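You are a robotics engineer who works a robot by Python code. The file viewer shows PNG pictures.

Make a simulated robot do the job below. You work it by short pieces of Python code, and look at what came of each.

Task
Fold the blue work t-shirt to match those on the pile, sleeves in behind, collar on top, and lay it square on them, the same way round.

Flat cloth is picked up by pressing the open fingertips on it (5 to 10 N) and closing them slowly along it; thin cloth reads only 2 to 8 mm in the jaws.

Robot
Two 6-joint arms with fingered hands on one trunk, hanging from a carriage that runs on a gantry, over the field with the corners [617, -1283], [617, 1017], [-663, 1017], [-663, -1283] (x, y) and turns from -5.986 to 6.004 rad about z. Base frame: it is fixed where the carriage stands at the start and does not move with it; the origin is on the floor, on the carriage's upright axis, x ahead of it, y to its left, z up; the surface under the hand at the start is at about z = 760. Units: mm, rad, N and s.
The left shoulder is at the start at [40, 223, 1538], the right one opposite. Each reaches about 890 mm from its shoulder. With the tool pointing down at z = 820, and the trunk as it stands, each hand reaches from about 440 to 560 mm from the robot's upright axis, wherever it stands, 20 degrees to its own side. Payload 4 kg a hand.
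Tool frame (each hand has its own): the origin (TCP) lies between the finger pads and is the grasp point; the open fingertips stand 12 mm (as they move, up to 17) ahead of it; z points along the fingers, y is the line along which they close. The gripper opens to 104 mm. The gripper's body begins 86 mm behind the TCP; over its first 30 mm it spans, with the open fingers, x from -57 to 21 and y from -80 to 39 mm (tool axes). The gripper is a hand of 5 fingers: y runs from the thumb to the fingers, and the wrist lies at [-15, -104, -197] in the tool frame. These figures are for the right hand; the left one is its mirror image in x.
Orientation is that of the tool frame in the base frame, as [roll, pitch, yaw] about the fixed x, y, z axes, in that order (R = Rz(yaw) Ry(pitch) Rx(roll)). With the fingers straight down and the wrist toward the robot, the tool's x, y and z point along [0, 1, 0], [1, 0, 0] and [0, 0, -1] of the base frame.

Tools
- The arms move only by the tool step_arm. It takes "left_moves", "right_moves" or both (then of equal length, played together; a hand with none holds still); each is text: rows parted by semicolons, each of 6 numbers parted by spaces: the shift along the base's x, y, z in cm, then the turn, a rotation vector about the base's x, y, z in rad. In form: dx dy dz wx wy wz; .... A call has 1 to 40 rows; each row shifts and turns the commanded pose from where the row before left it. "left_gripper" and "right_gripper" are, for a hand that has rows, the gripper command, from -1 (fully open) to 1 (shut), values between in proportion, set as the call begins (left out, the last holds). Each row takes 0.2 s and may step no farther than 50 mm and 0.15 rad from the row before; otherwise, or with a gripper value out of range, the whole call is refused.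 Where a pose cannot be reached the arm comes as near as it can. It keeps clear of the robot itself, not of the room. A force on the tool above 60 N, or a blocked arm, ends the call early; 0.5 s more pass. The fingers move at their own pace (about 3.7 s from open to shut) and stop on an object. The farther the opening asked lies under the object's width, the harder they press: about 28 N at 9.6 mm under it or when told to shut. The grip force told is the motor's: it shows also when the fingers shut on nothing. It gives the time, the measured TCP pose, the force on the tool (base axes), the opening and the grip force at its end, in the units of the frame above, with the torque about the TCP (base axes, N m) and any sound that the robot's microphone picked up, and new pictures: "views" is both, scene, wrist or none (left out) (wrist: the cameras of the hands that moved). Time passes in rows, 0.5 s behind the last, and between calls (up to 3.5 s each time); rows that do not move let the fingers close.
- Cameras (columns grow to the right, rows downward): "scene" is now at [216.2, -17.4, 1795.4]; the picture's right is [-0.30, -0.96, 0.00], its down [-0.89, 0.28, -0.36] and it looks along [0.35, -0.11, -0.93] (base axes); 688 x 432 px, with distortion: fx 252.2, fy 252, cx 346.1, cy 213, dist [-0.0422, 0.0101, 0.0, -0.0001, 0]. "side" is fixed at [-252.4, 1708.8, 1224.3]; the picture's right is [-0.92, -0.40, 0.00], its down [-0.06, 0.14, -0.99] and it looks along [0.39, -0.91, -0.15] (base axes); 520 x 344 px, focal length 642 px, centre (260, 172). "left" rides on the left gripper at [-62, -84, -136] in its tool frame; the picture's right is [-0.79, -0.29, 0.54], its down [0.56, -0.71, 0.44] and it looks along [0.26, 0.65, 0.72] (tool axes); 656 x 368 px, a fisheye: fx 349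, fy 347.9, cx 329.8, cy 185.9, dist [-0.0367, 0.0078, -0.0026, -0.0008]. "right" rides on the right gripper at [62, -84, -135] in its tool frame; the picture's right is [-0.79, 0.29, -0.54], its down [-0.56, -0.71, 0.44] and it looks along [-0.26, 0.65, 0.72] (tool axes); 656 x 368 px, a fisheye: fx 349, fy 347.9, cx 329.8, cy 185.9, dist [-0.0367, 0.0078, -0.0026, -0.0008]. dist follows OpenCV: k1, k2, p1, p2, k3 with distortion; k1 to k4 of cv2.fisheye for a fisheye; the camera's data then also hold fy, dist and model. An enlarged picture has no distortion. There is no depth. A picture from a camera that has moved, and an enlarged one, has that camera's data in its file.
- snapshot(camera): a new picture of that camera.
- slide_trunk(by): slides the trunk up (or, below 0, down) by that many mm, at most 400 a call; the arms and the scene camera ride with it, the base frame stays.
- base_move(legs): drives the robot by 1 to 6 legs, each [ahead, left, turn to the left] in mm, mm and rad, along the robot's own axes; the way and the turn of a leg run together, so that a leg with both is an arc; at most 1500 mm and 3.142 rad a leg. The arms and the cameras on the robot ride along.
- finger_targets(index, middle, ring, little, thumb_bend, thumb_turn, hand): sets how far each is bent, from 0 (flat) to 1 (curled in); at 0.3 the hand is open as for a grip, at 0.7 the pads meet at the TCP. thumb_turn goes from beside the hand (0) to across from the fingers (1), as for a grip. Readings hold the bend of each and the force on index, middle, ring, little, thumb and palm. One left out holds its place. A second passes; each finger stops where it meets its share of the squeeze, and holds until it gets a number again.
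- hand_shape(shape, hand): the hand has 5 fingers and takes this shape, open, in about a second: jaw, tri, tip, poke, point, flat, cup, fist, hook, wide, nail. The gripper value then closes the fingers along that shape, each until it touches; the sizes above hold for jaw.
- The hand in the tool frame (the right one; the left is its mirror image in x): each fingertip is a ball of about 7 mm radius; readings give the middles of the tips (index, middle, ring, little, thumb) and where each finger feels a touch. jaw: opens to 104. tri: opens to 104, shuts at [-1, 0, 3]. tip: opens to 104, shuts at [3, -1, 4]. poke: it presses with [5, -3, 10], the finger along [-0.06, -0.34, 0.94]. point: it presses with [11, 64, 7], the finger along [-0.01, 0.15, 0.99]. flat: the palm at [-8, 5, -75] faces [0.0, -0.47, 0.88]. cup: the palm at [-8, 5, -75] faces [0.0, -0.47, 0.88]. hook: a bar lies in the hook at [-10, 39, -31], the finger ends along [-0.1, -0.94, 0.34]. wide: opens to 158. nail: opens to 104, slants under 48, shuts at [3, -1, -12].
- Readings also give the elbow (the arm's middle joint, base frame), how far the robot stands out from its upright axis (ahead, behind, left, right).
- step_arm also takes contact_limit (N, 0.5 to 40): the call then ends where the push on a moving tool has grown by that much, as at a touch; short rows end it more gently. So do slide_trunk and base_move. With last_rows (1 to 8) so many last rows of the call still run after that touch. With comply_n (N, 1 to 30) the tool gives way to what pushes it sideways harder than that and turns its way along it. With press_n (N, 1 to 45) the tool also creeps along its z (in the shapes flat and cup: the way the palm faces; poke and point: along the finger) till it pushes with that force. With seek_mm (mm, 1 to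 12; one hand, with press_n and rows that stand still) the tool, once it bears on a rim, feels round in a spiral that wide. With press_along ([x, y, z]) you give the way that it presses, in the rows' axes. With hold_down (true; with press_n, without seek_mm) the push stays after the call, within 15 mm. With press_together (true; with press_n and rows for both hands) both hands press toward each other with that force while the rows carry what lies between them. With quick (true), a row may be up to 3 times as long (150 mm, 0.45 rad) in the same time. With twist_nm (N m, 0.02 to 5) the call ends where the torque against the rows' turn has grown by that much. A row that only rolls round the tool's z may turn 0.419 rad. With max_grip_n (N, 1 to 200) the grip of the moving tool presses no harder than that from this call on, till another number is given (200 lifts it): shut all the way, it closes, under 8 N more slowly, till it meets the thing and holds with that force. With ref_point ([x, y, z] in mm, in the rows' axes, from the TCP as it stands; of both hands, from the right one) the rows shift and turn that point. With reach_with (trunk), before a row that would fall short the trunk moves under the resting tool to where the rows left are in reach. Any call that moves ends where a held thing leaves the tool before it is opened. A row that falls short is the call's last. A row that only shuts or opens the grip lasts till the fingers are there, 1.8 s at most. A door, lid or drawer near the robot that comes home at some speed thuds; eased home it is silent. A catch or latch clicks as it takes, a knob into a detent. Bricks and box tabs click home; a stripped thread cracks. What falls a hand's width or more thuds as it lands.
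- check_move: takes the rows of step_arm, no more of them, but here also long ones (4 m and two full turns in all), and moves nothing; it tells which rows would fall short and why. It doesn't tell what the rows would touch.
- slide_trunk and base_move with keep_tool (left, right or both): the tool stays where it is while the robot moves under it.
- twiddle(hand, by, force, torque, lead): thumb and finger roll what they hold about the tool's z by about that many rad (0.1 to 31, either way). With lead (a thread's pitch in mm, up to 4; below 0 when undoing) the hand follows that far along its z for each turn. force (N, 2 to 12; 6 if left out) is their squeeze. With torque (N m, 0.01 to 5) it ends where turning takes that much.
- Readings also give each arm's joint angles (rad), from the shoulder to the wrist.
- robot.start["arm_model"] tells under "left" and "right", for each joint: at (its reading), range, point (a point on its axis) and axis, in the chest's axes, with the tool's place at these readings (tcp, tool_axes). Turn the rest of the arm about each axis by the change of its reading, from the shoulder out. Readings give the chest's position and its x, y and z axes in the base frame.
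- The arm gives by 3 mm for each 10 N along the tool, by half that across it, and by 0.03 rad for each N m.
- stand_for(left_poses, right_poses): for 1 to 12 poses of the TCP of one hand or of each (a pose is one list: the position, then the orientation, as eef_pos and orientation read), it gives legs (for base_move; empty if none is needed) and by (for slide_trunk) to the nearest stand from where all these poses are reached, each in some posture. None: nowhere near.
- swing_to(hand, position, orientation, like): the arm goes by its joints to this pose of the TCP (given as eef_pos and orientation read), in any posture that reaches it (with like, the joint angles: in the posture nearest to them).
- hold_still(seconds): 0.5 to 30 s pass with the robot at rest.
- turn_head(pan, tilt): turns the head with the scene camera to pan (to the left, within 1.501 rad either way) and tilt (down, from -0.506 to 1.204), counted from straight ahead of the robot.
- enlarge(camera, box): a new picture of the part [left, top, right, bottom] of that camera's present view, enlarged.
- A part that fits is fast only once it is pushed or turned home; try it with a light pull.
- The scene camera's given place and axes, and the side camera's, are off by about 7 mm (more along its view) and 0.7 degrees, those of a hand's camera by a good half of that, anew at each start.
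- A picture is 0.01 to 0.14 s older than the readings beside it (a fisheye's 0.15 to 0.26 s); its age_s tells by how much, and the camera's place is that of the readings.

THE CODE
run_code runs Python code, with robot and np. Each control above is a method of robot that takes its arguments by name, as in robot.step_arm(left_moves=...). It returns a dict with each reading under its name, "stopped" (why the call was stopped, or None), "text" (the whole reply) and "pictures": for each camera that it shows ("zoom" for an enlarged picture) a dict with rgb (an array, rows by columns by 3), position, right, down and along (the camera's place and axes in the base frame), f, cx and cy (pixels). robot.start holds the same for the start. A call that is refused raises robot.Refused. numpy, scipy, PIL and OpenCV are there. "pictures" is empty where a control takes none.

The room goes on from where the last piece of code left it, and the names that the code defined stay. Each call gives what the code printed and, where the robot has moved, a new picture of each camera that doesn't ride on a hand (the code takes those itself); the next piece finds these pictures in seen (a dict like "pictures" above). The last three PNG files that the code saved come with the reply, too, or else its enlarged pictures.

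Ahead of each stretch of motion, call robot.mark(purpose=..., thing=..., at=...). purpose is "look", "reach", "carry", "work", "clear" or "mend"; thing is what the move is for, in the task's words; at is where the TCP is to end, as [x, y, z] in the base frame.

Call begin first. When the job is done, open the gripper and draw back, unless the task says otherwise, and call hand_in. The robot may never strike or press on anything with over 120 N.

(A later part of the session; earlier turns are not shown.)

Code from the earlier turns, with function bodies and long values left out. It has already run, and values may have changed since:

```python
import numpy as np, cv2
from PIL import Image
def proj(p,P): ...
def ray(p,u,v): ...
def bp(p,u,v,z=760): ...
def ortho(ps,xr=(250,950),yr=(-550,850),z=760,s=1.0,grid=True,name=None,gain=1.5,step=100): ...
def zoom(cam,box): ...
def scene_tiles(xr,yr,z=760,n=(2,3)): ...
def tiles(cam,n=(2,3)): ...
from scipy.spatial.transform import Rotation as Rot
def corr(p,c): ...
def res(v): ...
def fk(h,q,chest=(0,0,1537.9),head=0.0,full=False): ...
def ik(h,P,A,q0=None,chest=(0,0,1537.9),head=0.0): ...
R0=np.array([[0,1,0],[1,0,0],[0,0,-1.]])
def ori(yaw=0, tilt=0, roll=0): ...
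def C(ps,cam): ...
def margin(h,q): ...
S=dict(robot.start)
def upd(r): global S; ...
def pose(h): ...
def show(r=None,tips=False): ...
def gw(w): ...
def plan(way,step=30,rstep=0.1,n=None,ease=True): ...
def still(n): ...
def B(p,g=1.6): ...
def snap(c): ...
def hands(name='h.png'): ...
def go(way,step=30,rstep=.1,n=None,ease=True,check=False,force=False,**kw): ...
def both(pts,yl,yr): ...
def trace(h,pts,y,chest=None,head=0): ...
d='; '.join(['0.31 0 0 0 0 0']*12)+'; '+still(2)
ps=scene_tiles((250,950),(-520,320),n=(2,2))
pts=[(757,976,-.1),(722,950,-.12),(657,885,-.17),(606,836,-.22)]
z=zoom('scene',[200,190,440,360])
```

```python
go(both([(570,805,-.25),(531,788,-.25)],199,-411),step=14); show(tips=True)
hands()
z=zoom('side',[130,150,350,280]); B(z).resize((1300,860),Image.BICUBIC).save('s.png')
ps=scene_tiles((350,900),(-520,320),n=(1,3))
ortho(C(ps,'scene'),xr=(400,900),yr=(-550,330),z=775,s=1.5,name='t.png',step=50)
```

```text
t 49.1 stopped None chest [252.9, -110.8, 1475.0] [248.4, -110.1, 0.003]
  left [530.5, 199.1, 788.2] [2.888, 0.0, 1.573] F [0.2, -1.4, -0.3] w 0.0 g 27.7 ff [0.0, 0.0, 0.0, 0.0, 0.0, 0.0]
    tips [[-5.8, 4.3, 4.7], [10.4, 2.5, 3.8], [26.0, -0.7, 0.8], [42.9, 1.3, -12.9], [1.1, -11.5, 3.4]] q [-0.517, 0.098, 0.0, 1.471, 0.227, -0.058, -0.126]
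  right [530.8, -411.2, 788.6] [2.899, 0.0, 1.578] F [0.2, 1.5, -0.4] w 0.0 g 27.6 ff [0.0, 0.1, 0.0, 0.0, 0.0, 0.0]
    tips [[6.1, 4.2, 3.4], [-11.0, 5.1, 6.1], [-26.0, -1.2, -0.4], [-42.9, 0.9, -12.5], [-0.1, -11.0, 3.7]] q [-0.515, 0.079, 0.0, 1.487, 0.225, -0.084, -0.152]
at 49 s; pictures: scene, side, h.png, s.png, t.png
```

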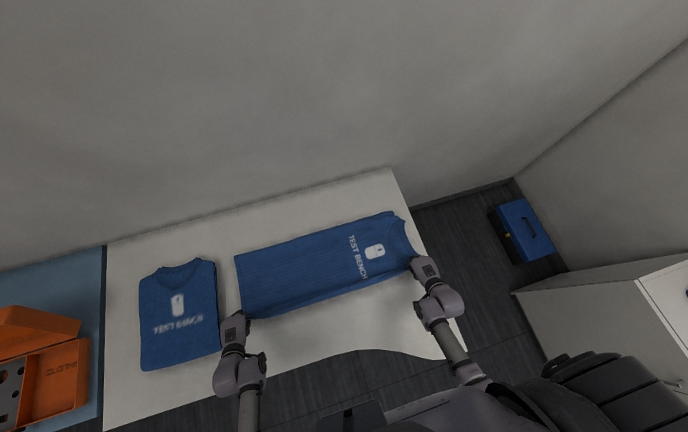

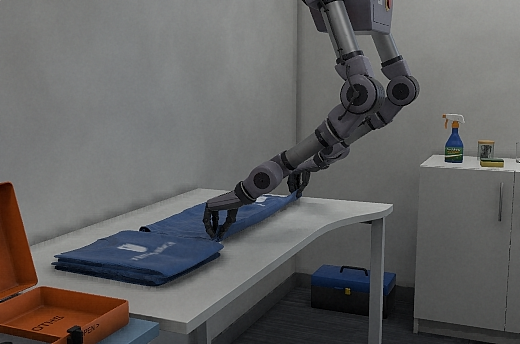

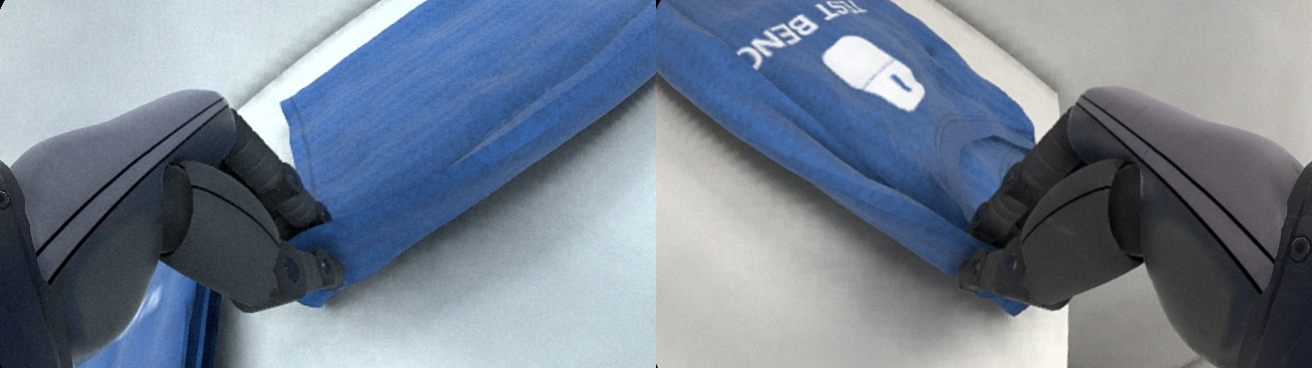

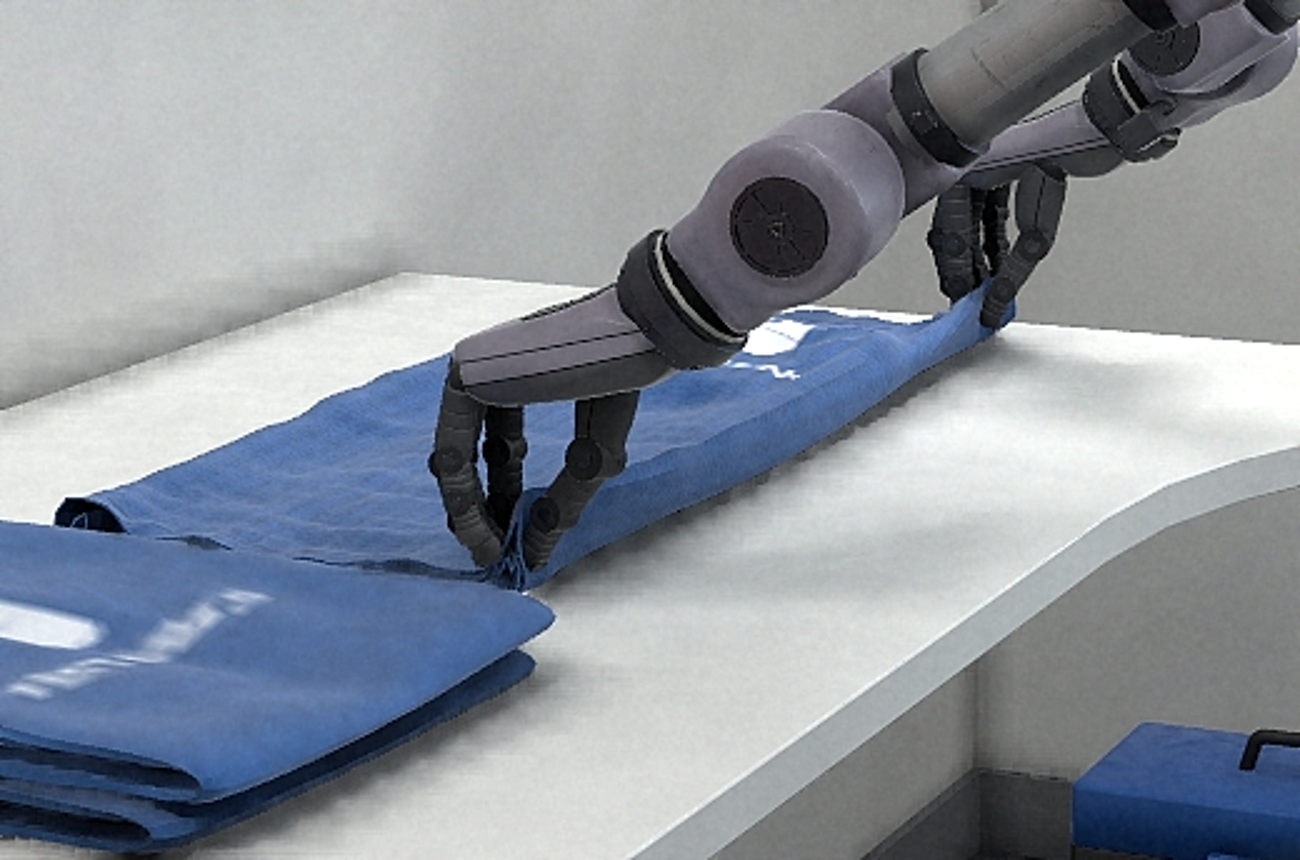

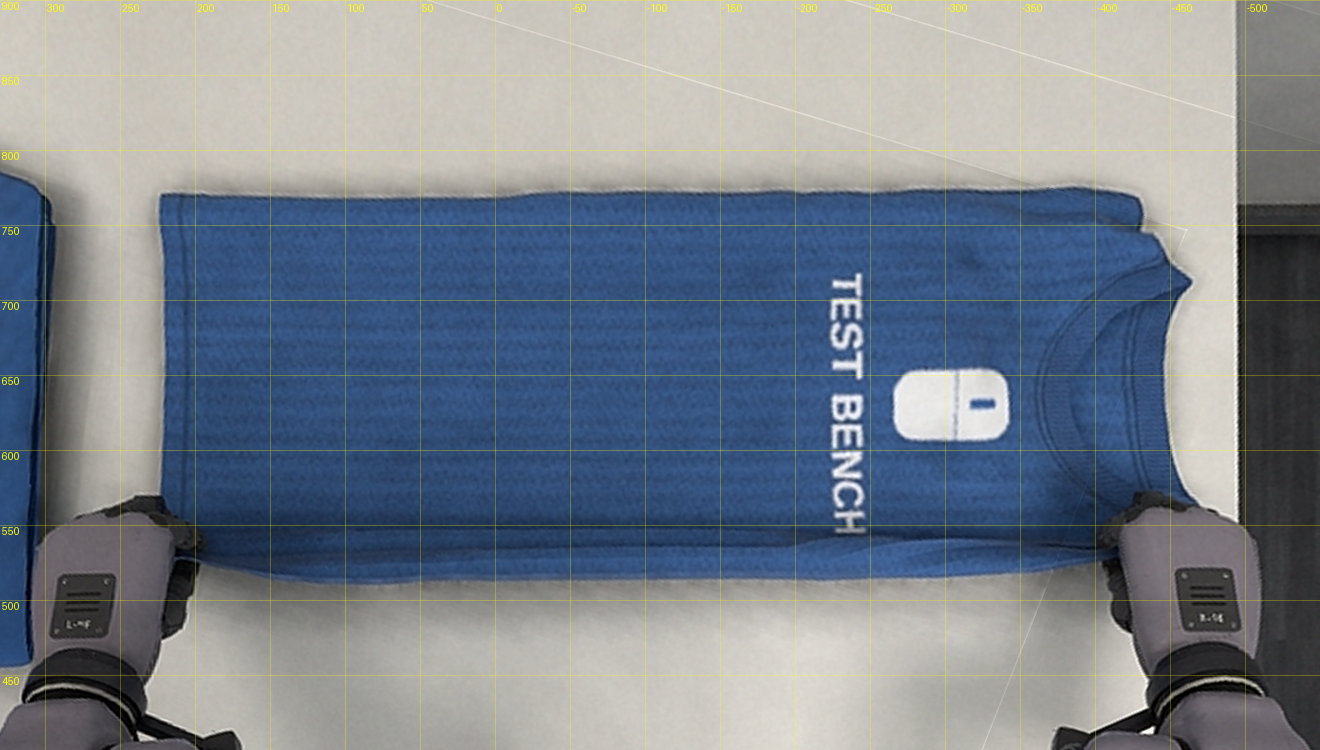

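```python
robot.mark(purpose='clear',thing='let go of the near fold of the blue work t-shirt',at=[515,196,845])
lm='0 -0.2 -0.1 0 0 0; -0.1 -0.1 0 0 0 0; -0.2 0 0 0 0 0; -0.2 0 0.1 0 0 0; -0.2 0 0.1 0 0 0; -0.2 0 0.3 0 0 0; -0.2 0 0.4 0 0 0; -0.2 0 0.6 0 0.01 0; -0.2 0 1.1 0 0.02 0; -0.1 0 1.5 0 0.03 0; 0 0 1.7 0 0.04 0'
rm=lm.replace('0 -0.2 -0.1','0 0.2 -0.1',1).replace('-0.1 -0.1 0 0 0 0','-0.1 0.1 0 0 0 0',1)
t=robot.check_move(left_moves=lm,right_moves=rm)['text']; assert t.startswith('every'),t
upd(robot.step_arm(left_moves=lm,right_moves=rm,left_gripper=gw(72),right_gripper=gw(72))); show(tips=True)
hands()
z=zoom('side',[130,150,350,280]); B(z).resize((1300,860),Image.BICUBIC).save('s.png')
ps=scene_tiles((350,900),(-520,320),n=(2,4))
ortho(C(ps,'scene'),xr=(400,900),yr=(-550,330),z=775,s=1.5,name='t.png',step=50)
```

```text
t 52.1 stopped None chest [252.8, -110.7, 1475.0] [248.4, -110.1, 0.003]
  left [514.5, 196.3, 845.6] [2.986, -0.003, 1.573] F [-0.1, 0.0, -0.3] w 71.6 g 0.1 ff [0.0, 0.1, 0.1, 0.0, 0.0, 0.0]
    tips [[-8.8, 43.4, 3.5], [10.5, 42.7, 3.8], [30.5, 43.3, -0.3], [51.8, 43.2, -12.3], [0.6, -44.3, 2.2]] q [-0.642, 0.113, 0.0, 1.759, 0.03, -0.318, 0.084]
  right [514.5, -408.4, 845.3] [2.995, -0.005, 1.577] F [0.0, 0.4, -0.5] w 70.7 g 0.1 ff [0.0, 0.1, 0.0, 0.1, 0.0, 0.0]
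    tips [[9.4, 42.8, 3.7], [-10.3, 42.3, 4.0], [-30.2, 44.5, -0.2], [-51.8, 43.0, -12.9], [-0.7, -44.1, 2.8]] q [-0.635, 0.093, 0.0, 1.775, 0.068, -0.346, 0.026]
at 52 s; pictures: scene, side, h.png, s.png, t.png
```

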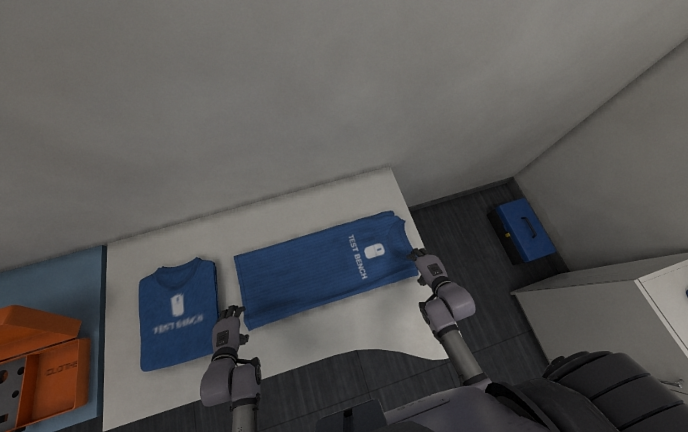

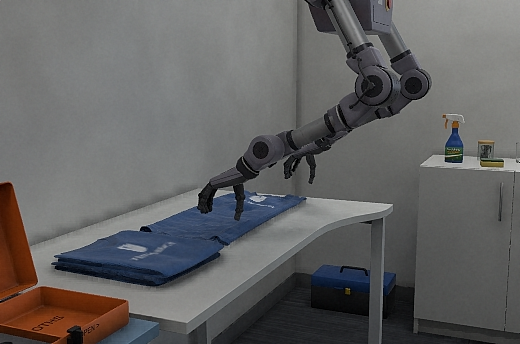

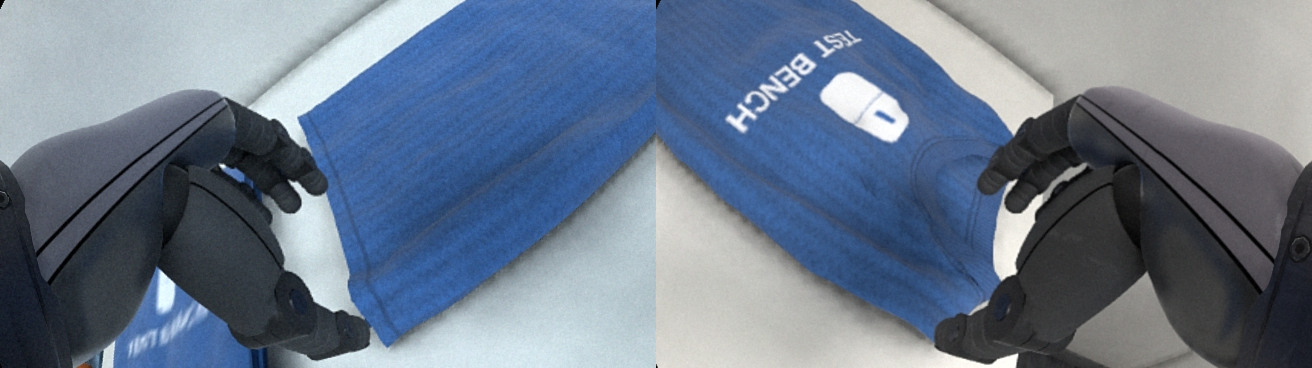

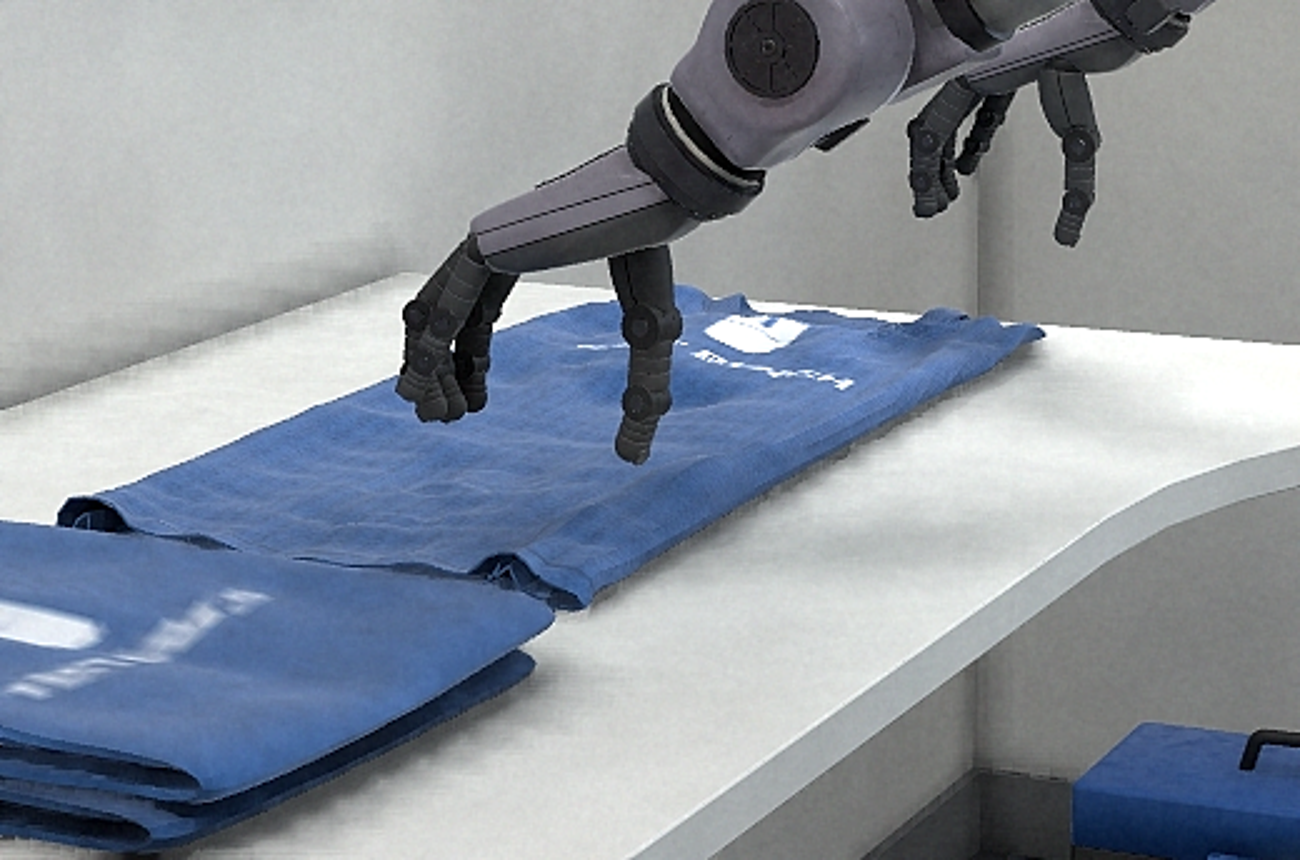

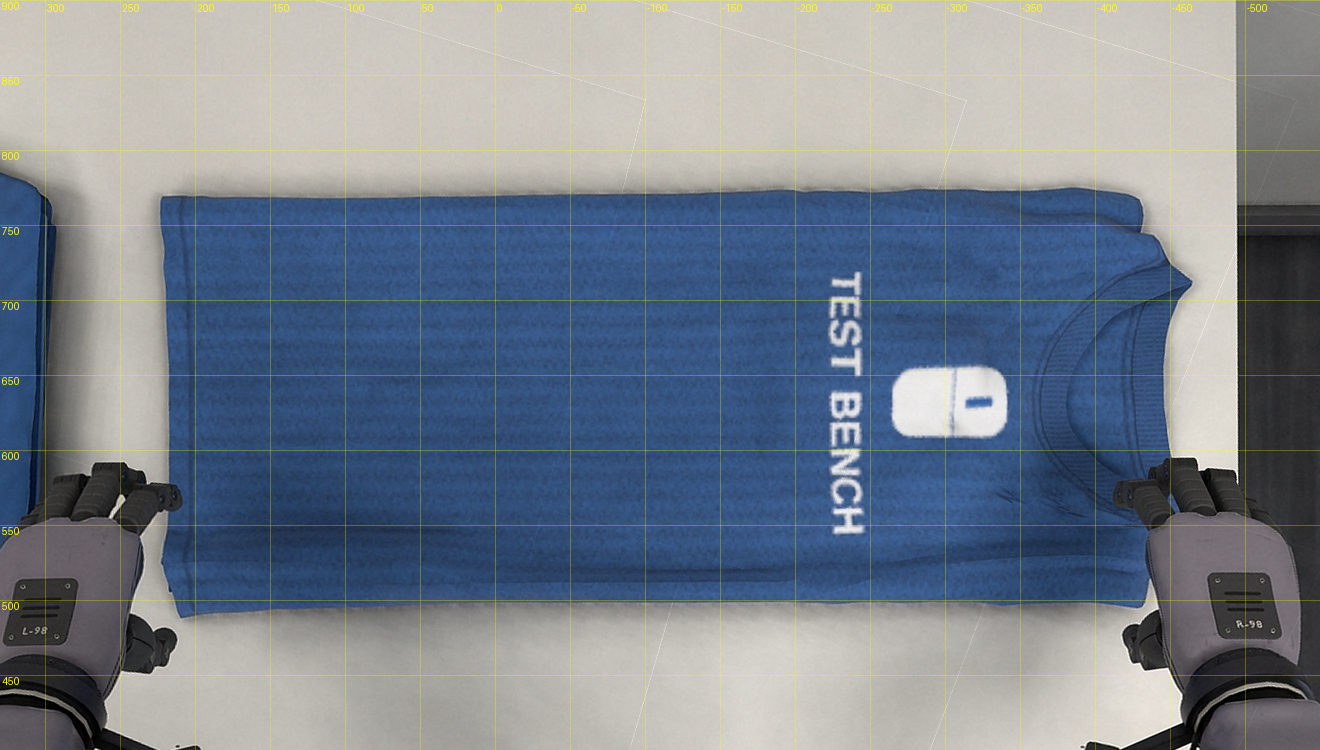

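```python
def probe(h,rel,R):
    p0,r0=pose(h); ch=np.array(S['chest position']); H=np.array(S['chest axes']).T
    P=ch+H@np.array(rel,float); Rw=H@R
    row=np.r_[(P-p0)/10,Rot.from_matrix(Rw@r0.T).as_rotvec()]
    t=robot.check_move(**{h+'_moves':' '.join(f'{v:.4f}' for v in row)})['text'].split('\n')[0]
    return 'ok' if t.startswith('every') else ('body' if 'body' in t else ('far' if 'stretched' in t else t[40:90]))
for yaw in (0,-.25):
  print('yaw',yaw)
  for z in (-400,-480,-560,-640,-720,-790):
    o=[]
    for f in (300,370,440,510,580,650,700):
        q,e=ik('left',np.array([f,112,z]),ori(yaw),chest=np.zeros(3))
        o.append(f"{probe('left',(f,112,z),ori(yaw)):4s}({q[0]:5.2f},{q[1]:5.2f})")
    print(z,' '.join(o))
```

```text
yaw 0
-400 body(-0.40,-0.35) body(-0.17,-0.35) body( 0.03,-0.35) body( 0.21,-0.35) body( 0.38,-0.35) body( 0.56,-0.35) body( 0.73,-0.29)
-480 body(-0.50,-0.35) body(-0.27,-0.35) body(-0.07,-0.35) body( 0.13,-0.35) body( 0.31,-0.35) body( 0.53,-0.31) body( 0.74,-0.26)
-560 body(-0.50,-0.35) body(-0.30,-0.35) body(-0.10,-0.35) body( 0.09,-0.35) body( 0.31,-0.32) body( 0.58,-0.26) body( 0.89,-0.22)
-640 body(-0.45,-0.35) body(-0.26,-0.35) body(-0.07,-0.35) body( 0.14,-0.30) body( 0.41,-0.26) body( 0.72,-0.19) far ( 0.76,-0.18)
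-720 body(-0.34,-0.31) body(-0.15,-0.29) body( 0.06,-0.26) body( 0.35,-0.18) far ( 0.61,-0.04) far ( 0.66,-0.03) far ( 0.70,-0.02)
-790 : the arm can't take that pose from this posture; (-0.15,-0.08) ok  ( 0.07,-0.08) : joint 4 at its end (1 is at the shoulder); short( 0.37,-0.05) : joint 4 at its end (1 is at the shoulder); short( 0.46,-0.04) : the arm can't take that pose from this posture; ( 0.56,-0.08) : the arm can't take that pose from this posture; ( 0.62,-0.08) : the arm can't take that pose from this posture; ( 0.65,-0.08)
yaw -0.25
-400 body(-0.38,-0.35) body(-0.17,-0.35) body( 0.03,-0.35) body( 0.21,-0.35) body( 0.38,-0.35) body( 0.57,-0.29) body( 0.74,-0.25)
-480 body(-0.49,-0.35) body(-0.26,-0.35) body(-0.06,-0.35) body( 0.12,-0.35) body( 0.31,-0.32) body( 0.54,-0.26) body( 0.76,-0.22)
-560 body(-0.49,-0.35) body(-0.29,-0.35) body(-0.10,-0.35) body( 0.10,-0.33) body( 0.32,-0.27) body( 0.60,-0.22) far ( 0.90,-0.20)
-640 body(-0.44,-0.35) body(-0.26,-0.35) body(-0.06,-0.31) body( 0.15,-0.27) body( 0.42,-0.23) far ( 0.76,-0.20) far ( 0.79,-0.19)
-720 body(-0.33,-0.30) body(-0.15,-0.27) body( 0.06,-0.24) body( 0.35,-0.21) far ( 0.60,-0.19) far ( 0.67,-0.17) far ( 0.71,-0.16)
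-790 body(-0.15,-0.23) body( 0.07,-0.21) far ( 0.48,-0.13) far ( 0.53,-0.13) far ( 0.59,-0.12) far ( 0.64,-0.12) far ( 0.67,-0.11)
at 52 s; pictures: scene, side
```

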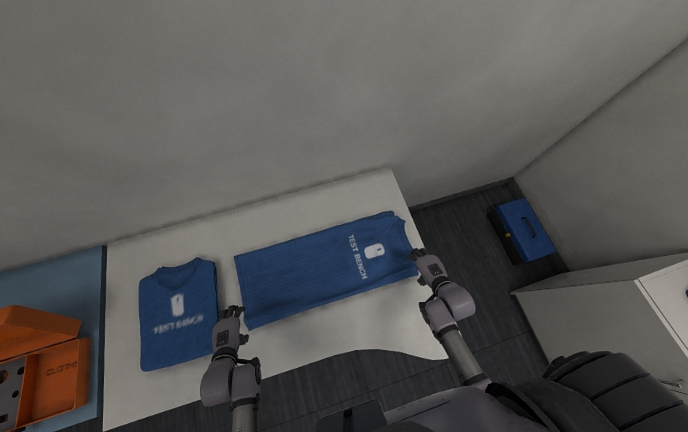

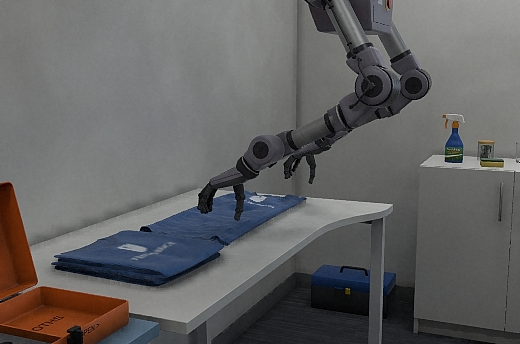

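```python
lim=[]
for f,z in [(300,-700),(400,-700),(480,-700),(400,-560),(500,-560),(600,-560),(660,-560),(500,-420),(620,-420),(700,-420),(640,-300),(720,-300)]:
    lo,hi=80,300
    if probe('left',(f,hi,z),ori())!='ok': print(f,z,'no',probe('left',(f,hi,z),ori())); continue
    for _ in range(6):
        m=(lo+hi)/2
        if probe('left',(f,m,z),ori())=='ok': hi=m
        else: lo=m
    q,e=ik('left',np.array([f,hi,z]),ori(),chest=np.zeros(3)); lim.append((q[0],q[1]))
    print(f,z,round(hi),probe('left',(f,lo,z),ori()),q.round(2))
```

```text
300 -700 190 body [-0.39 -0.19  0.    1.43 -0.26 -0.4   0.07]
400 -700 173 body [-0.12 -0.2   0.    1.2  -0.34 -0.44  0.17]
480 -700 156 body [ 0.13 -0.2   0.    0.89 -0.46 -0.4   0.33]
400 -560 214 body [-0.24 -0.19  0.    1.83 -0.15 -0.94 -0.06]
500 -560 193 body [ 0.05 -0.2   0.    1.53 -0.21 -0.93  0.01]
600 -560 169 body [ 0.36 -0.2   0.    1.1  -0.26 -0.82  0.12]
660 -560 142 body [ 0.62 -0.21  0.    0.65 -0.35 -0.65  0.28]
500 -420 218 body [ 0.12 -0.2   0.    1.92 -0.18 -1.39 -0.07]
620 -420 187 body [ 0.44 -0.2   0.    1.44 -0.21 -1.24  0.03]
700 -420 156 body [ 0.71 -0.21  0.    0.98 -0.24 -1.05  0.14]
640 -300 187 body [ 0.63 -0.22  0.    1.53 -0.22 -1.52  0.01]
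720 -300 159 body [ 0.86 -0.22  0.    1.08 -0.22 -1.31  0.1 ]
at 52 s; pictures: scene, side
```

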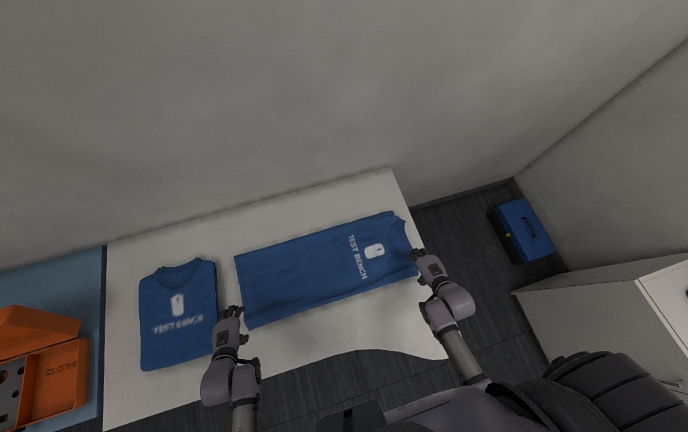

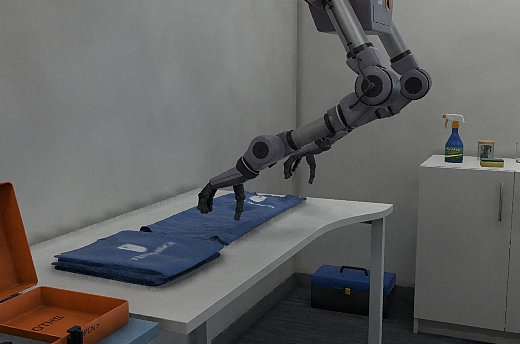

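```python
def oh(h,lean=0,yin=0,tilt=0,head=0):
    s=1 if h=='left' else -1
    # lean: wrist outward; yin: fingers yawed inward
    return Rot.from_euler('z',head).as_matrix()@Rot.from_euler('x',-s*lean).as_matrix()@Rot.from_euler('z',-s*yin).as_matrix()@Rot.from_euler('y',tilt).as_matrix()@R0
print(oh('left',.3)@np.array([15,-104,-197]))
for lean,yin,tilt in [(.2,.15,0),(.35,.15,0),(.45,.15,0),(.35,.15,-.25),(.45,0,-.25)]:
    print('lean',lean,'yin',yin,'tilt',tilt,'  cells: q2/q4/q5')
    for z in (-400,-480,-560,-640,-700,-750):
        o=[]
        for f in (320,390,460,530,600,660,720):
            q,e=ik('left',np.array([f,113,z]),oh('left',lean,yin,tilt),chest=np.zeros(3))
            o.append('      far        ' if e>1 else f"{'*' if q[1]>-.185 else ' '}{q[1]:5.2f}/{q[4]:4.1f}/{q[5]:4.1f} ")
        print(z,''.join(o))
```

```text
[-104.      72.548  183.768]
lean 0.2 yin 0.15 tilt 0   cells: q2/q4/q5
-400       far              far              far         -0.35/-0.1/-1.4  -0.28/-0.0/-1.3  -0.22/ 0.0/-1.2 *-0.18/ 0.1/-1.0 
-480       far              far              far         -0.30/-0.0/-1.2  -0.24/ 0.0/-1.1  -0.20/ 0.1/-1.0 *-0.16/ 0.1/-0.7 
-560       far         -0.35/ 0.0/-1.0  -0.29/ 0.0/-1.0  -0.24/ 0.0/-0.9  -0.20/ 0.1/-0.8 *-0.17/ 0.1/-0.7       far        
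-640  -0.30/ 0.2/-0.7  -0.26/ 0.1/-0.7  -0.23/ 0.1/-0.7  -0.20/ 0.1/-0.7 *-0.17/ 0.2/-0.5       far              far        
-700  -0.24/ 0.2/-0.5  -0.21/ 0.2/-0.5  -0.19/ 0.2/-0.5 *-0.16/ 0.2/-0.4       far              far              far        
-750  -0.19/ 0.4/-0.4 *-0.18/ 0.3/-0.3 *-0.16/ 0.4/-0.3       far              far              far              far        
lean 0.35 yin 0.15 tilt 0   cells: q2/q4/q5
-400       far              far         -0.33/ 0.1/-1.5  -0.26/ 0.1/-1.4  -0.20/ 0.2/-1.3 *-0.16/ 0.2/-1.2 *-0.13/ 0.3/-1.0 
-480       far         -0.33/ 0.2/-1.2  -0.26/ 0.2/-1.2  -0.21/ 0.2/-1.2 *-0.17/ 0.2/-1.1 *-0.14/ 0.3/-1.0 *-0.11/ 0.4/-0.7 
-560  -0.28/ 0.3/-1.0  -0.24/ 0.3/-1.0  -0.20/ 0.3/-1.0 *-0.17/ 0.3/-0.9 *-0.14/ 0.3/-0.8 *-0.12/ 0.4/-0.7       far        
-640  -0.20/ 0.4/-0.7 *-0.18/ 0.4/-0.7 *-0.16/ 0.4/-0.7 *-0.13/ 0.4/-0.7 *-0.11/ 0.5/-0.5       far              far        
-700 *-0.15/ 0.5/-0.6 *-0.14/ 0.5/-0.6 *-0.12/ 0.5/-0.5 *-0.10/ 0.7/-0.4       far              far              far        
-750 *-0.11/ 0.8/-0.4 *-0.10/ 0.7/-0.4 *-0.08/ 0.9/-0.4       far              far              far              far        
lean 0.45 yin 0.15 tilt 0   cells: q2/q4/q5
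-400       far         -0.32/ 0.2/-1.5  -0.25/ 0.3/-1.4  -0.19/ 0.3/-1.4 *-0.15/ 0.3/-1.3 *-0.12/ 0.4/-1.2 *-0.09/ 0.4/-1.0 
-480  -0.28/ 0.4/-1.2  -0.24/ 0.3/-1.2  -0.19/ 0.3/-1.2 *-0.15/ 0.3/-1.2 *-0.12/ 0.4/-1.1 *-0.10/ 0.4/-1.0 *-0.08/ 0.6/-0.7 
-560  -0.19/ 0.5/-0.9 *-0.17/ 0.4/-1.0 *-0.14/ 0.4/-1.0 *-0.12/ 0.4/-0.9 *-0.10/ 0.5/-0.8 *-0.08/ 0.6/-0.7       far        
-640 *-0.13/ 0.6/-0.7 *-0.12/ 0.6/-0.8 *-0.11/ 0.6/-0.7 *-0.09/ 0.6/-0.7 *-0.06/ 0.8/-0.5       far              far        
-700 *-0.09/ 0.8/-0.6 *-0.09/ 0.7/-0.6 *-0.07/ 0.8/-0.6 *-0.05/ 1.0/-0.5       far              far              far        
-750 *-0.06/ 1.0/-0.5 *-0.05/ 1.0/-0.5 *-0.02/ 1.3/-0.4       far              far              far              far        
lean 0.35 yin 0.15 tilt -0.25   cells: q2/q4/q5
-400       far              far              far         -0.30/ 0.2/-1.1  -0.23/ 0.2/-1.0  -0.19/ 0.2/-1.0 *-0.15/ 0.3/-0.8 
-480       far         -0.34/ 0.3/-0.9  -0.28/ 0.3/-0.9  -0.23/ 0.2/-0.9  -0.19/ 0.3/-0.8 *-0.16/ 0.3/-0.7 *-0.13/ 0.4/-0.6 
-560  -0.26/ 0.5/-0.6  -0.24/ 0.4/-0.7  -0.21/ 0.4/-0.7 *-0.18/ 0.4/-0.6 *-0.15/ 0.4/-0.6 *-0.13/ 0.5/-0.5       far        
-640 *-0.16/ 0.8/-0.4 *-0.16/ 0.7/-0.5 *-0.15/ 0.6/-0.4 *-0.13/ 0.6/-0.4 *-0.10/ 0.8/-0.3       far              far        
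-700 *-0.09/ 1.1/-0.3 *-0.10/ 1.0/-0.3 *-0.09/ 1.0/-0.3 *-0.06/ 1.3/-0.3       far              far              far        
-750 *-0.01/ 1.7/-0.3 *-0.02/ 1.7/-0.3 * 0.03/ 2.2/-0.4       far              far              far              far        
lean 0.45 yin 0 tilt -0.25   cells: q2/q4/q5
-400       far              far              far         -0.32/ 0.1/-1.1  -0.25/ 0.1/-1.0  -0.21/ 0.1/-0.9 *-0.17/ 0.2/-0.8 
-480       far              far         -0.31/ 0.2/-0.9  -0.26/ 0.2/-0.8  -0.21/ 0.2/-0.8 *-0.18/ 0.2/-0.7 *-0.15/ 0.3/-0.6 
-560  -0.29/ 0.5/-0.6  -0.27/ 0.4/-0.6  -0.23/ 0.3/-0.6  -0.20/ 0.3/-0.6 *-0.17/ 0.3/-0.5 *-0.14/ 0.4/-0.4       far        
-640  -0.19/ 0.7/-0.4  -0.19/ 0.6/-0.4 *-0.17/ 0.5/-0.4 *-0.15/ 0.5/-0.4 *-0.12/ 0.7/-0.3       far              far        
-700 *-0.12/ 1.1/-0.3 *-0.12/ 0.9/-0.3 *-0.11/ 0.9/-0.3 *-0.08/ 1.1/-0.2       far              far              far        
-750 *-0.02/ 1.8/-0.3 *-0.03/ 1.7/-0.3 * 0.02/ 2.3/-0.4       far              far              far              far
at 52 s; pictures: none, as the robot has not moved
```

```python
def leg_to(A,Bp,mode='twist'):
    dth=Bp[2]-A[2]; c,s=np.cos(A[2]),np.sin(A[2]); d=np.array([[c,s],[-s,c]])@(np.array(Bp[:2])-np.array(A[:2]))
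    if abs(dth)<1e-6 or mode=='chord': return [float(d[0]),float(d[1]),float(dth)]
    V=np.array([[np.sin(dth),-(1-np.cos(dth))],[1-np.cos(dth),np.sin(dth)]])/dth
    v=np.linalg.solve(V,d); return [float(v[0]),float(v[1]),float(dth)]
def base_pose():
    a=np.array(S['chest axes']); return np.array([*S['chest position'][:2],np.arctan2(a[0][1],a[0][0])])
A=base_pose(); Bp=np.array([610,405,np.radians(-87)])
print(A,leg_to(A,Bp),leg_to(A,Bp,'chord'))
hd=-np.pi/2
for h,x in (('left',747),('right',523)):
    for z,lean in ((772,.2),(795,.22),(830,.26)):
        q,e=ik(h,np.array([x,-108,z]),oh(h,lean,.15,-.02,hd),chest=np.array([610,405,1475]),head=Bp[2]); print(h,z,round(e),q.round(2))
    R=oh(h,.2,.15,-.02,hd); print((np.array(S[h+'_fingertips'])@R.T).round(1))
ch=np.array(S['chest position'])
way={h:[(ch+np.array([400,s*235,-615]),oh(h,.12,.07)),(ch+np.array([500,s*140,-620]),oh(h,.25,.15))] for h,s in(('left',1),('right',-1))}
go(way,step=35,check=True)
import inspect
print(robot.base_move.__doc__)
print(robot.stand_for(left_poses=[[747,-108,772,*Rot.from_matrix(oh('left',.2,.15,0,hd)).as_euler('xyz')]],right_poses=[[523,-108,772,*Rot.from_matrix(oh('right',.2,.15,0,hd)).as_euler('xyz')]])['text'])
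```

```text
[ 252.8   -110.7     -0.001] [-106.24313559481402, 683.5635918547471, -1.516936450360065] [356.4260490209204, 516.2352192357051, -1.516936450360065]
left 772 0 [ 0.32 -0.16  0.    0.73  0.34 -0.41 -0.4 ]
left 795 0 [ 0.25 -0.16  0.    0.91  0.3  -0.52 -0.35]
left 830 0 [ 0.19 -0.17  0.    1.11  0.3  -0.66 -0.31]
[[-15.4 -41.7   0.4]
 [  3.3 -43.9  -3.7]
 [ 23.4 -47.4  -3.6]
 [ 46.5 -50.2   4. ]
 [  6.4  43.7  -4.5]]
right 772 0 [ 0.24 -0.18  0.    0.8   0.14 -0.36 -0.16]
right 795 0 [ 0.18 -0.19  0.    0.97  0.15 -0.47 -0.16]
right 830 0 [ 0.12 -0.19  0.    1.17  0.18 -0.62 -0.16]
[[ 16.  -41.    0.3]
 [ -3.1 -43.4  -3.9]
 [-23.  -48.5  -3.5]
 [-46.7 -50.    4.6]
 [ -6.4  43.4  -5.1]]
every row is in reach
left fingertips at the last pose, as now bent (base frame): [[794.0, 14.0, 855.0], [797.0, 32.0, 850.0], [800.0, 52.0, 849.0], [803.0, 76.0, 856.0], [709.0, 35.0, 850.0]]
right fingertips at the last pose, as now bent (base frame): [[794.0, -235.0, 855.0], [797.0, -253.0, 850.0], [801.0, -273.0, 849.0], [803.0, -297.0, 857.0], [709.0, -256.0, 851.0]]
None
legs: None
by: None
at 52 s; pictures: scene, side
```

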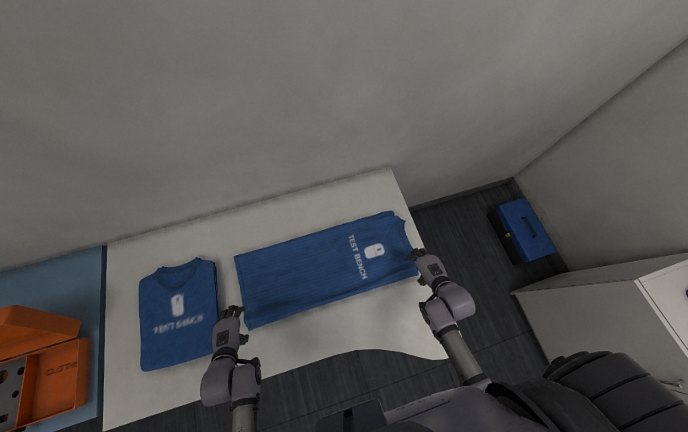

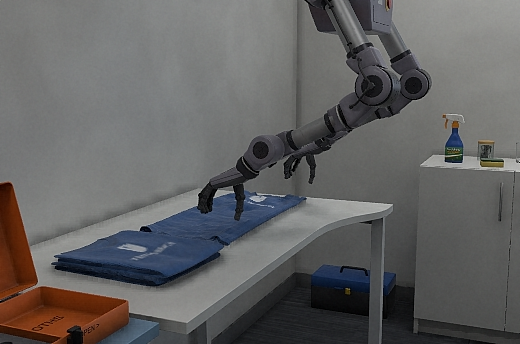

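```python
ch=np.array(S['chest position'])
def rel(f,y,z,lean,yin,tilt): return {h:(ch+np.array([f,s*y,z]),oh(h,lean,yin,tilt)) for h,s in(('left',1),('right',-1))}
def seq(*ws): return {h:[w[h] for w in ws] for h in('left','right')}
test=seq(rel(500,140,-620,.25,.15,0),rel(522,112,-680,.22,.15,0),rel(522,112,-705,.2,.15,-.02),rel(600,114,-550,.33,.15,0),rel(700,114,-320,.42,.15,0),rel(530,114,-520,.42,.15,-.1),rel(370,114,-655,.4,.15,-.25))
m=plan(test,step=48,rstep=.14,ease=False); t=robot.check_move(**m)['text']; print(t)
assert t.startswith('every')
robot.mark(purpose='reach',thing='middle of the blue work t-shirt, both edges',at=[747,-108,800])
go(seq(rel(400,235,-615,.12,.07,0),rel(500,140,-620,.25,.15,0)),step=35,left_gripper=gw(80),right_gripper=gw(80)); show()
Bp=np.array([606,413,np.radians(-87)])
upd(robot.base_move(legs=[leg_to(base_pose(),Bp)])); show(tips=True); print(base_pose(),S['stands out'])
hands()
ps=scene_tiles((420,850),(-500,300),n=(1,3))
ortho(C(ps,'scene'),xr=(400,900),yr=(-550,330),z=775,s=1.5,name='t.png',step=50)
```

```text
every row is in reach
left fingertips at the last pose, as now bent (base frame): [[664.0, -8.0, 832.0], [666.0, 9.0, 824.0], [668.0, 29.0, 820.0], [668.0, 55.0, 823.0], [581.0, 4.0, 804.0]]
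right fingertips at the last pose, as now bent (base frame): [[664.0, -213.0, 832.0], [667.0, -230.0, 825.0], [669.0, -250.0, 821.0], [669.0, -276.0, 824.0], [581.0, -225.0, 805.0]]
t 54.7 stopped None chest [252.7, -110.8, 1475.0] [248.3, -110.1, 0.003]
  left [752.6, 28.8, 854.9] [3.104, 0.242, 1.415] F [0.1, -0.3, 0.0] w 79.3 g 0.1 ff [0.0, 0.0, 0.1, 0.1, 0.0, 0.0]
  right [753.5, -250.3, 854.9] [3.106, -0.244, 1.726] F [0.0, -0.2, 0.1] w 78.4 g 0.1 ff [0.1, 0.0, 0.1, 0.1, 0.0, 0.1]
t 58.9 stopped None chest [597.5, 419.6, 1474.9] [597.7, 421.8, -1.479]
  left [782.5, -65.7, 855.0] [3.104, 0.251, -0.064] F [0.1, -0.1, -0.5] w 79.3 g 0.1 ff [0.0, 0.0, 0.0, 0.0, 0.1, 0.0]
    tips [[-9.5, 46.1, 4.0], [10.3, 47.1, 4.4], [29.9, 46.7, -0.1], [53.0, 46.1, -13.9], [0.4, -48.1, 3.8]] q [0.089, -0.138, 0.0, 1.328, 0.25, -0.782, -0.216]
  right [504.1, -91.2, 855.2] [3.104, -0.244, 0.247] F [-0.4, 0.0, 0.3] w 78.4 g 0.2 ff [0.0, 0.1, 0.0, 0.1, 0.0, 0.0]
    tips [[9.9, 46.8, 3.6], [-10.7, 46.8, 3.7], [-29.2, 46.9, -0.1], [-53.2, 45.3, -14.5], [-0.5, -46.9, 3.5]] q [0.089, -0.145, 0.0, 1.326, 0.237, -0.78, -0.218]
[597.5   419.6    -1.481] [580.0, 90.0, 290.0, 290.0]
at 59 s; pictures: scene, side, h.png, t.png
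```

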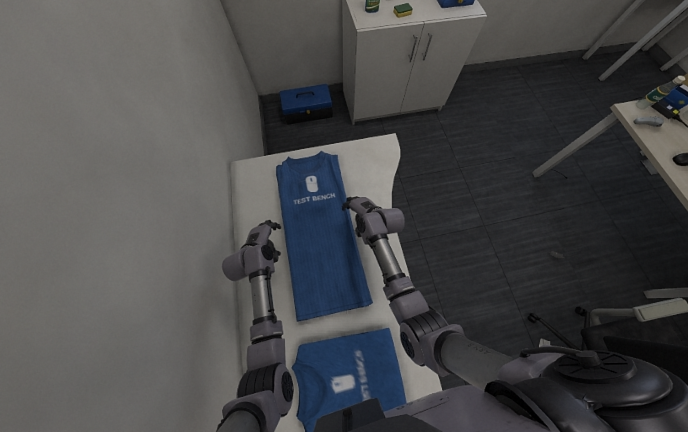

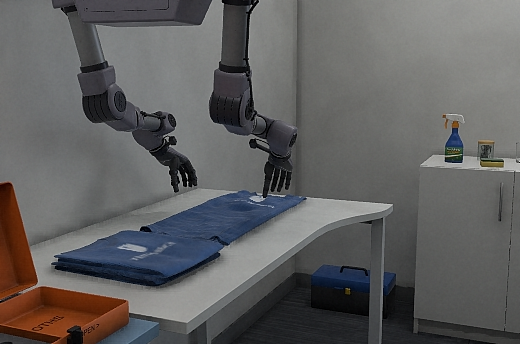

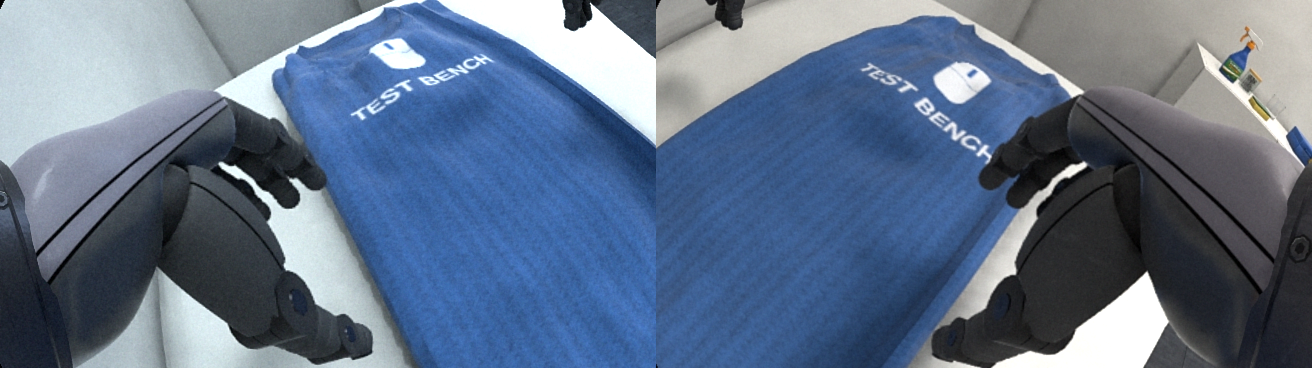

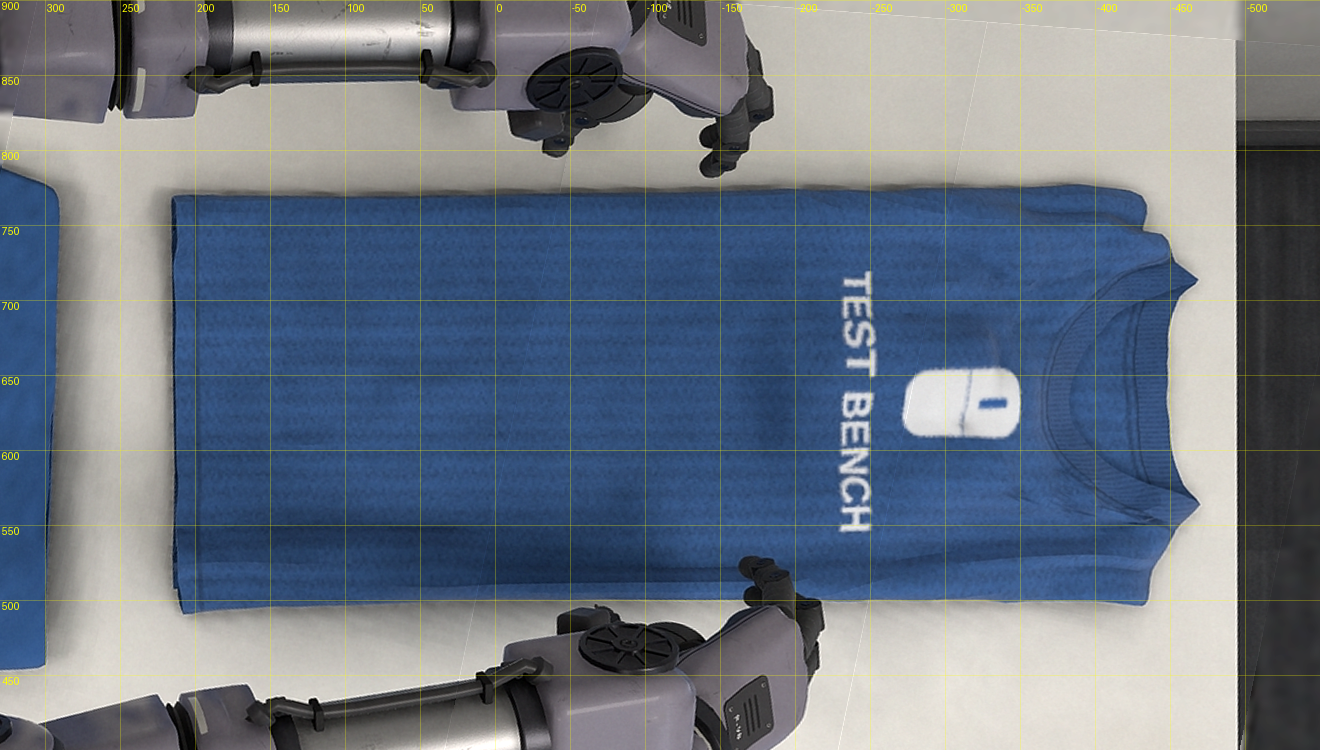

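```python
hd=-np.pi/2
def W(xl,xr,y,z,lean,yin,tilt,hd=hd): return {'left':((xl,y,z),oh('left',lean,yin,tilt,hd)),'right':((xr,y,z),oh('right',lean,yin,tilt,hd))}
go(seq(W(752,519,-106,822,.23,.15,-.01),W(747,524,-109,794,.2,.15,-.01),W(747,524,-109,768,.2,.15,-.01)),check=True)
robot.mark(purpose='reach',thing='middle of the blue work t-shirt, both edges',at=[747,-109,794])
go(seq(W(752,519,-106,822,.23,.15,-.01),W(747,524,-109,794,.2,.15,-.01)),step=22); show(tips=True)
hands()
z=zoom('side',[130,150,330,270]); B(z).resize((1300,860),Image.BICUBIC).save('s.png')
ps=scene_tiles((420,850),(-300,100),n=(1,1))
ortho(C(ps,'scene'),xr=(420,850),yr=(-350,150),z=778,s=2,name='t.png',step=50)
```

```text
every row is in reach
left fingertips at the last pose, as now bent (base frame): [[730.0, -153.0, 768.0], [749.0, -157.0, 764.0], [769.0, -160.0, 764.0], [794.0, -162.0, 773.0], [753.0, -62.0, 763.0]]
right fingertips at the last pose, as now bent (base frame): [[541.0, -154.0, 768.0], [522.0, -157.0, 764.0], [502.0, -160.0, 764.0], [476.0, -162.0, 773.0], [518.0, -63.0, 763.0]]
t 60.9 stopped None chest [597.7, 419.6, 1474.9] [597.9, 421.9, -1.479]
  left [746.6, -108.9, 794.1] [3.102, 0.197, -0.153] F [-0.1, -0.1, -0.1] w 79.3 g 0.2 ff [0.0, 0.0, 0.0, 0.0, 0.0, 0.0]
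    tips [[-9.5, 46.1, 4.0], [10.3, 47.1, 4.4], [29.9, 46.7, -0.1], [53.0, 46.1, -13.9], [0.4, -48.1, 3.8]] q [0.356, -0.171, 0.0, 0.754, 0.302, -0.489, -0.386]
  right [524.3, -109.1, 793.7] [3.101, -0.2, 0.153] F [-0.3, -0.1, 0.2] w 78.4 g 0.0 ff [0.1, 0.1, 0.1, 0.0, 0.0, 0.1]
    tips [[9.9, 46.8, 3.6], [-10.7, 46.8, 3.7], [-29.2, 46.9, -0.1], [-53.2, 45.3, -14.5], [-0.5, -46.9, 3.5]] q [0.229, -0.185, 0.0, 0.894, 0.068, -0.445, -0.065]
at 61 s; pictures: scene, side, h.png, s.png, t.png
```

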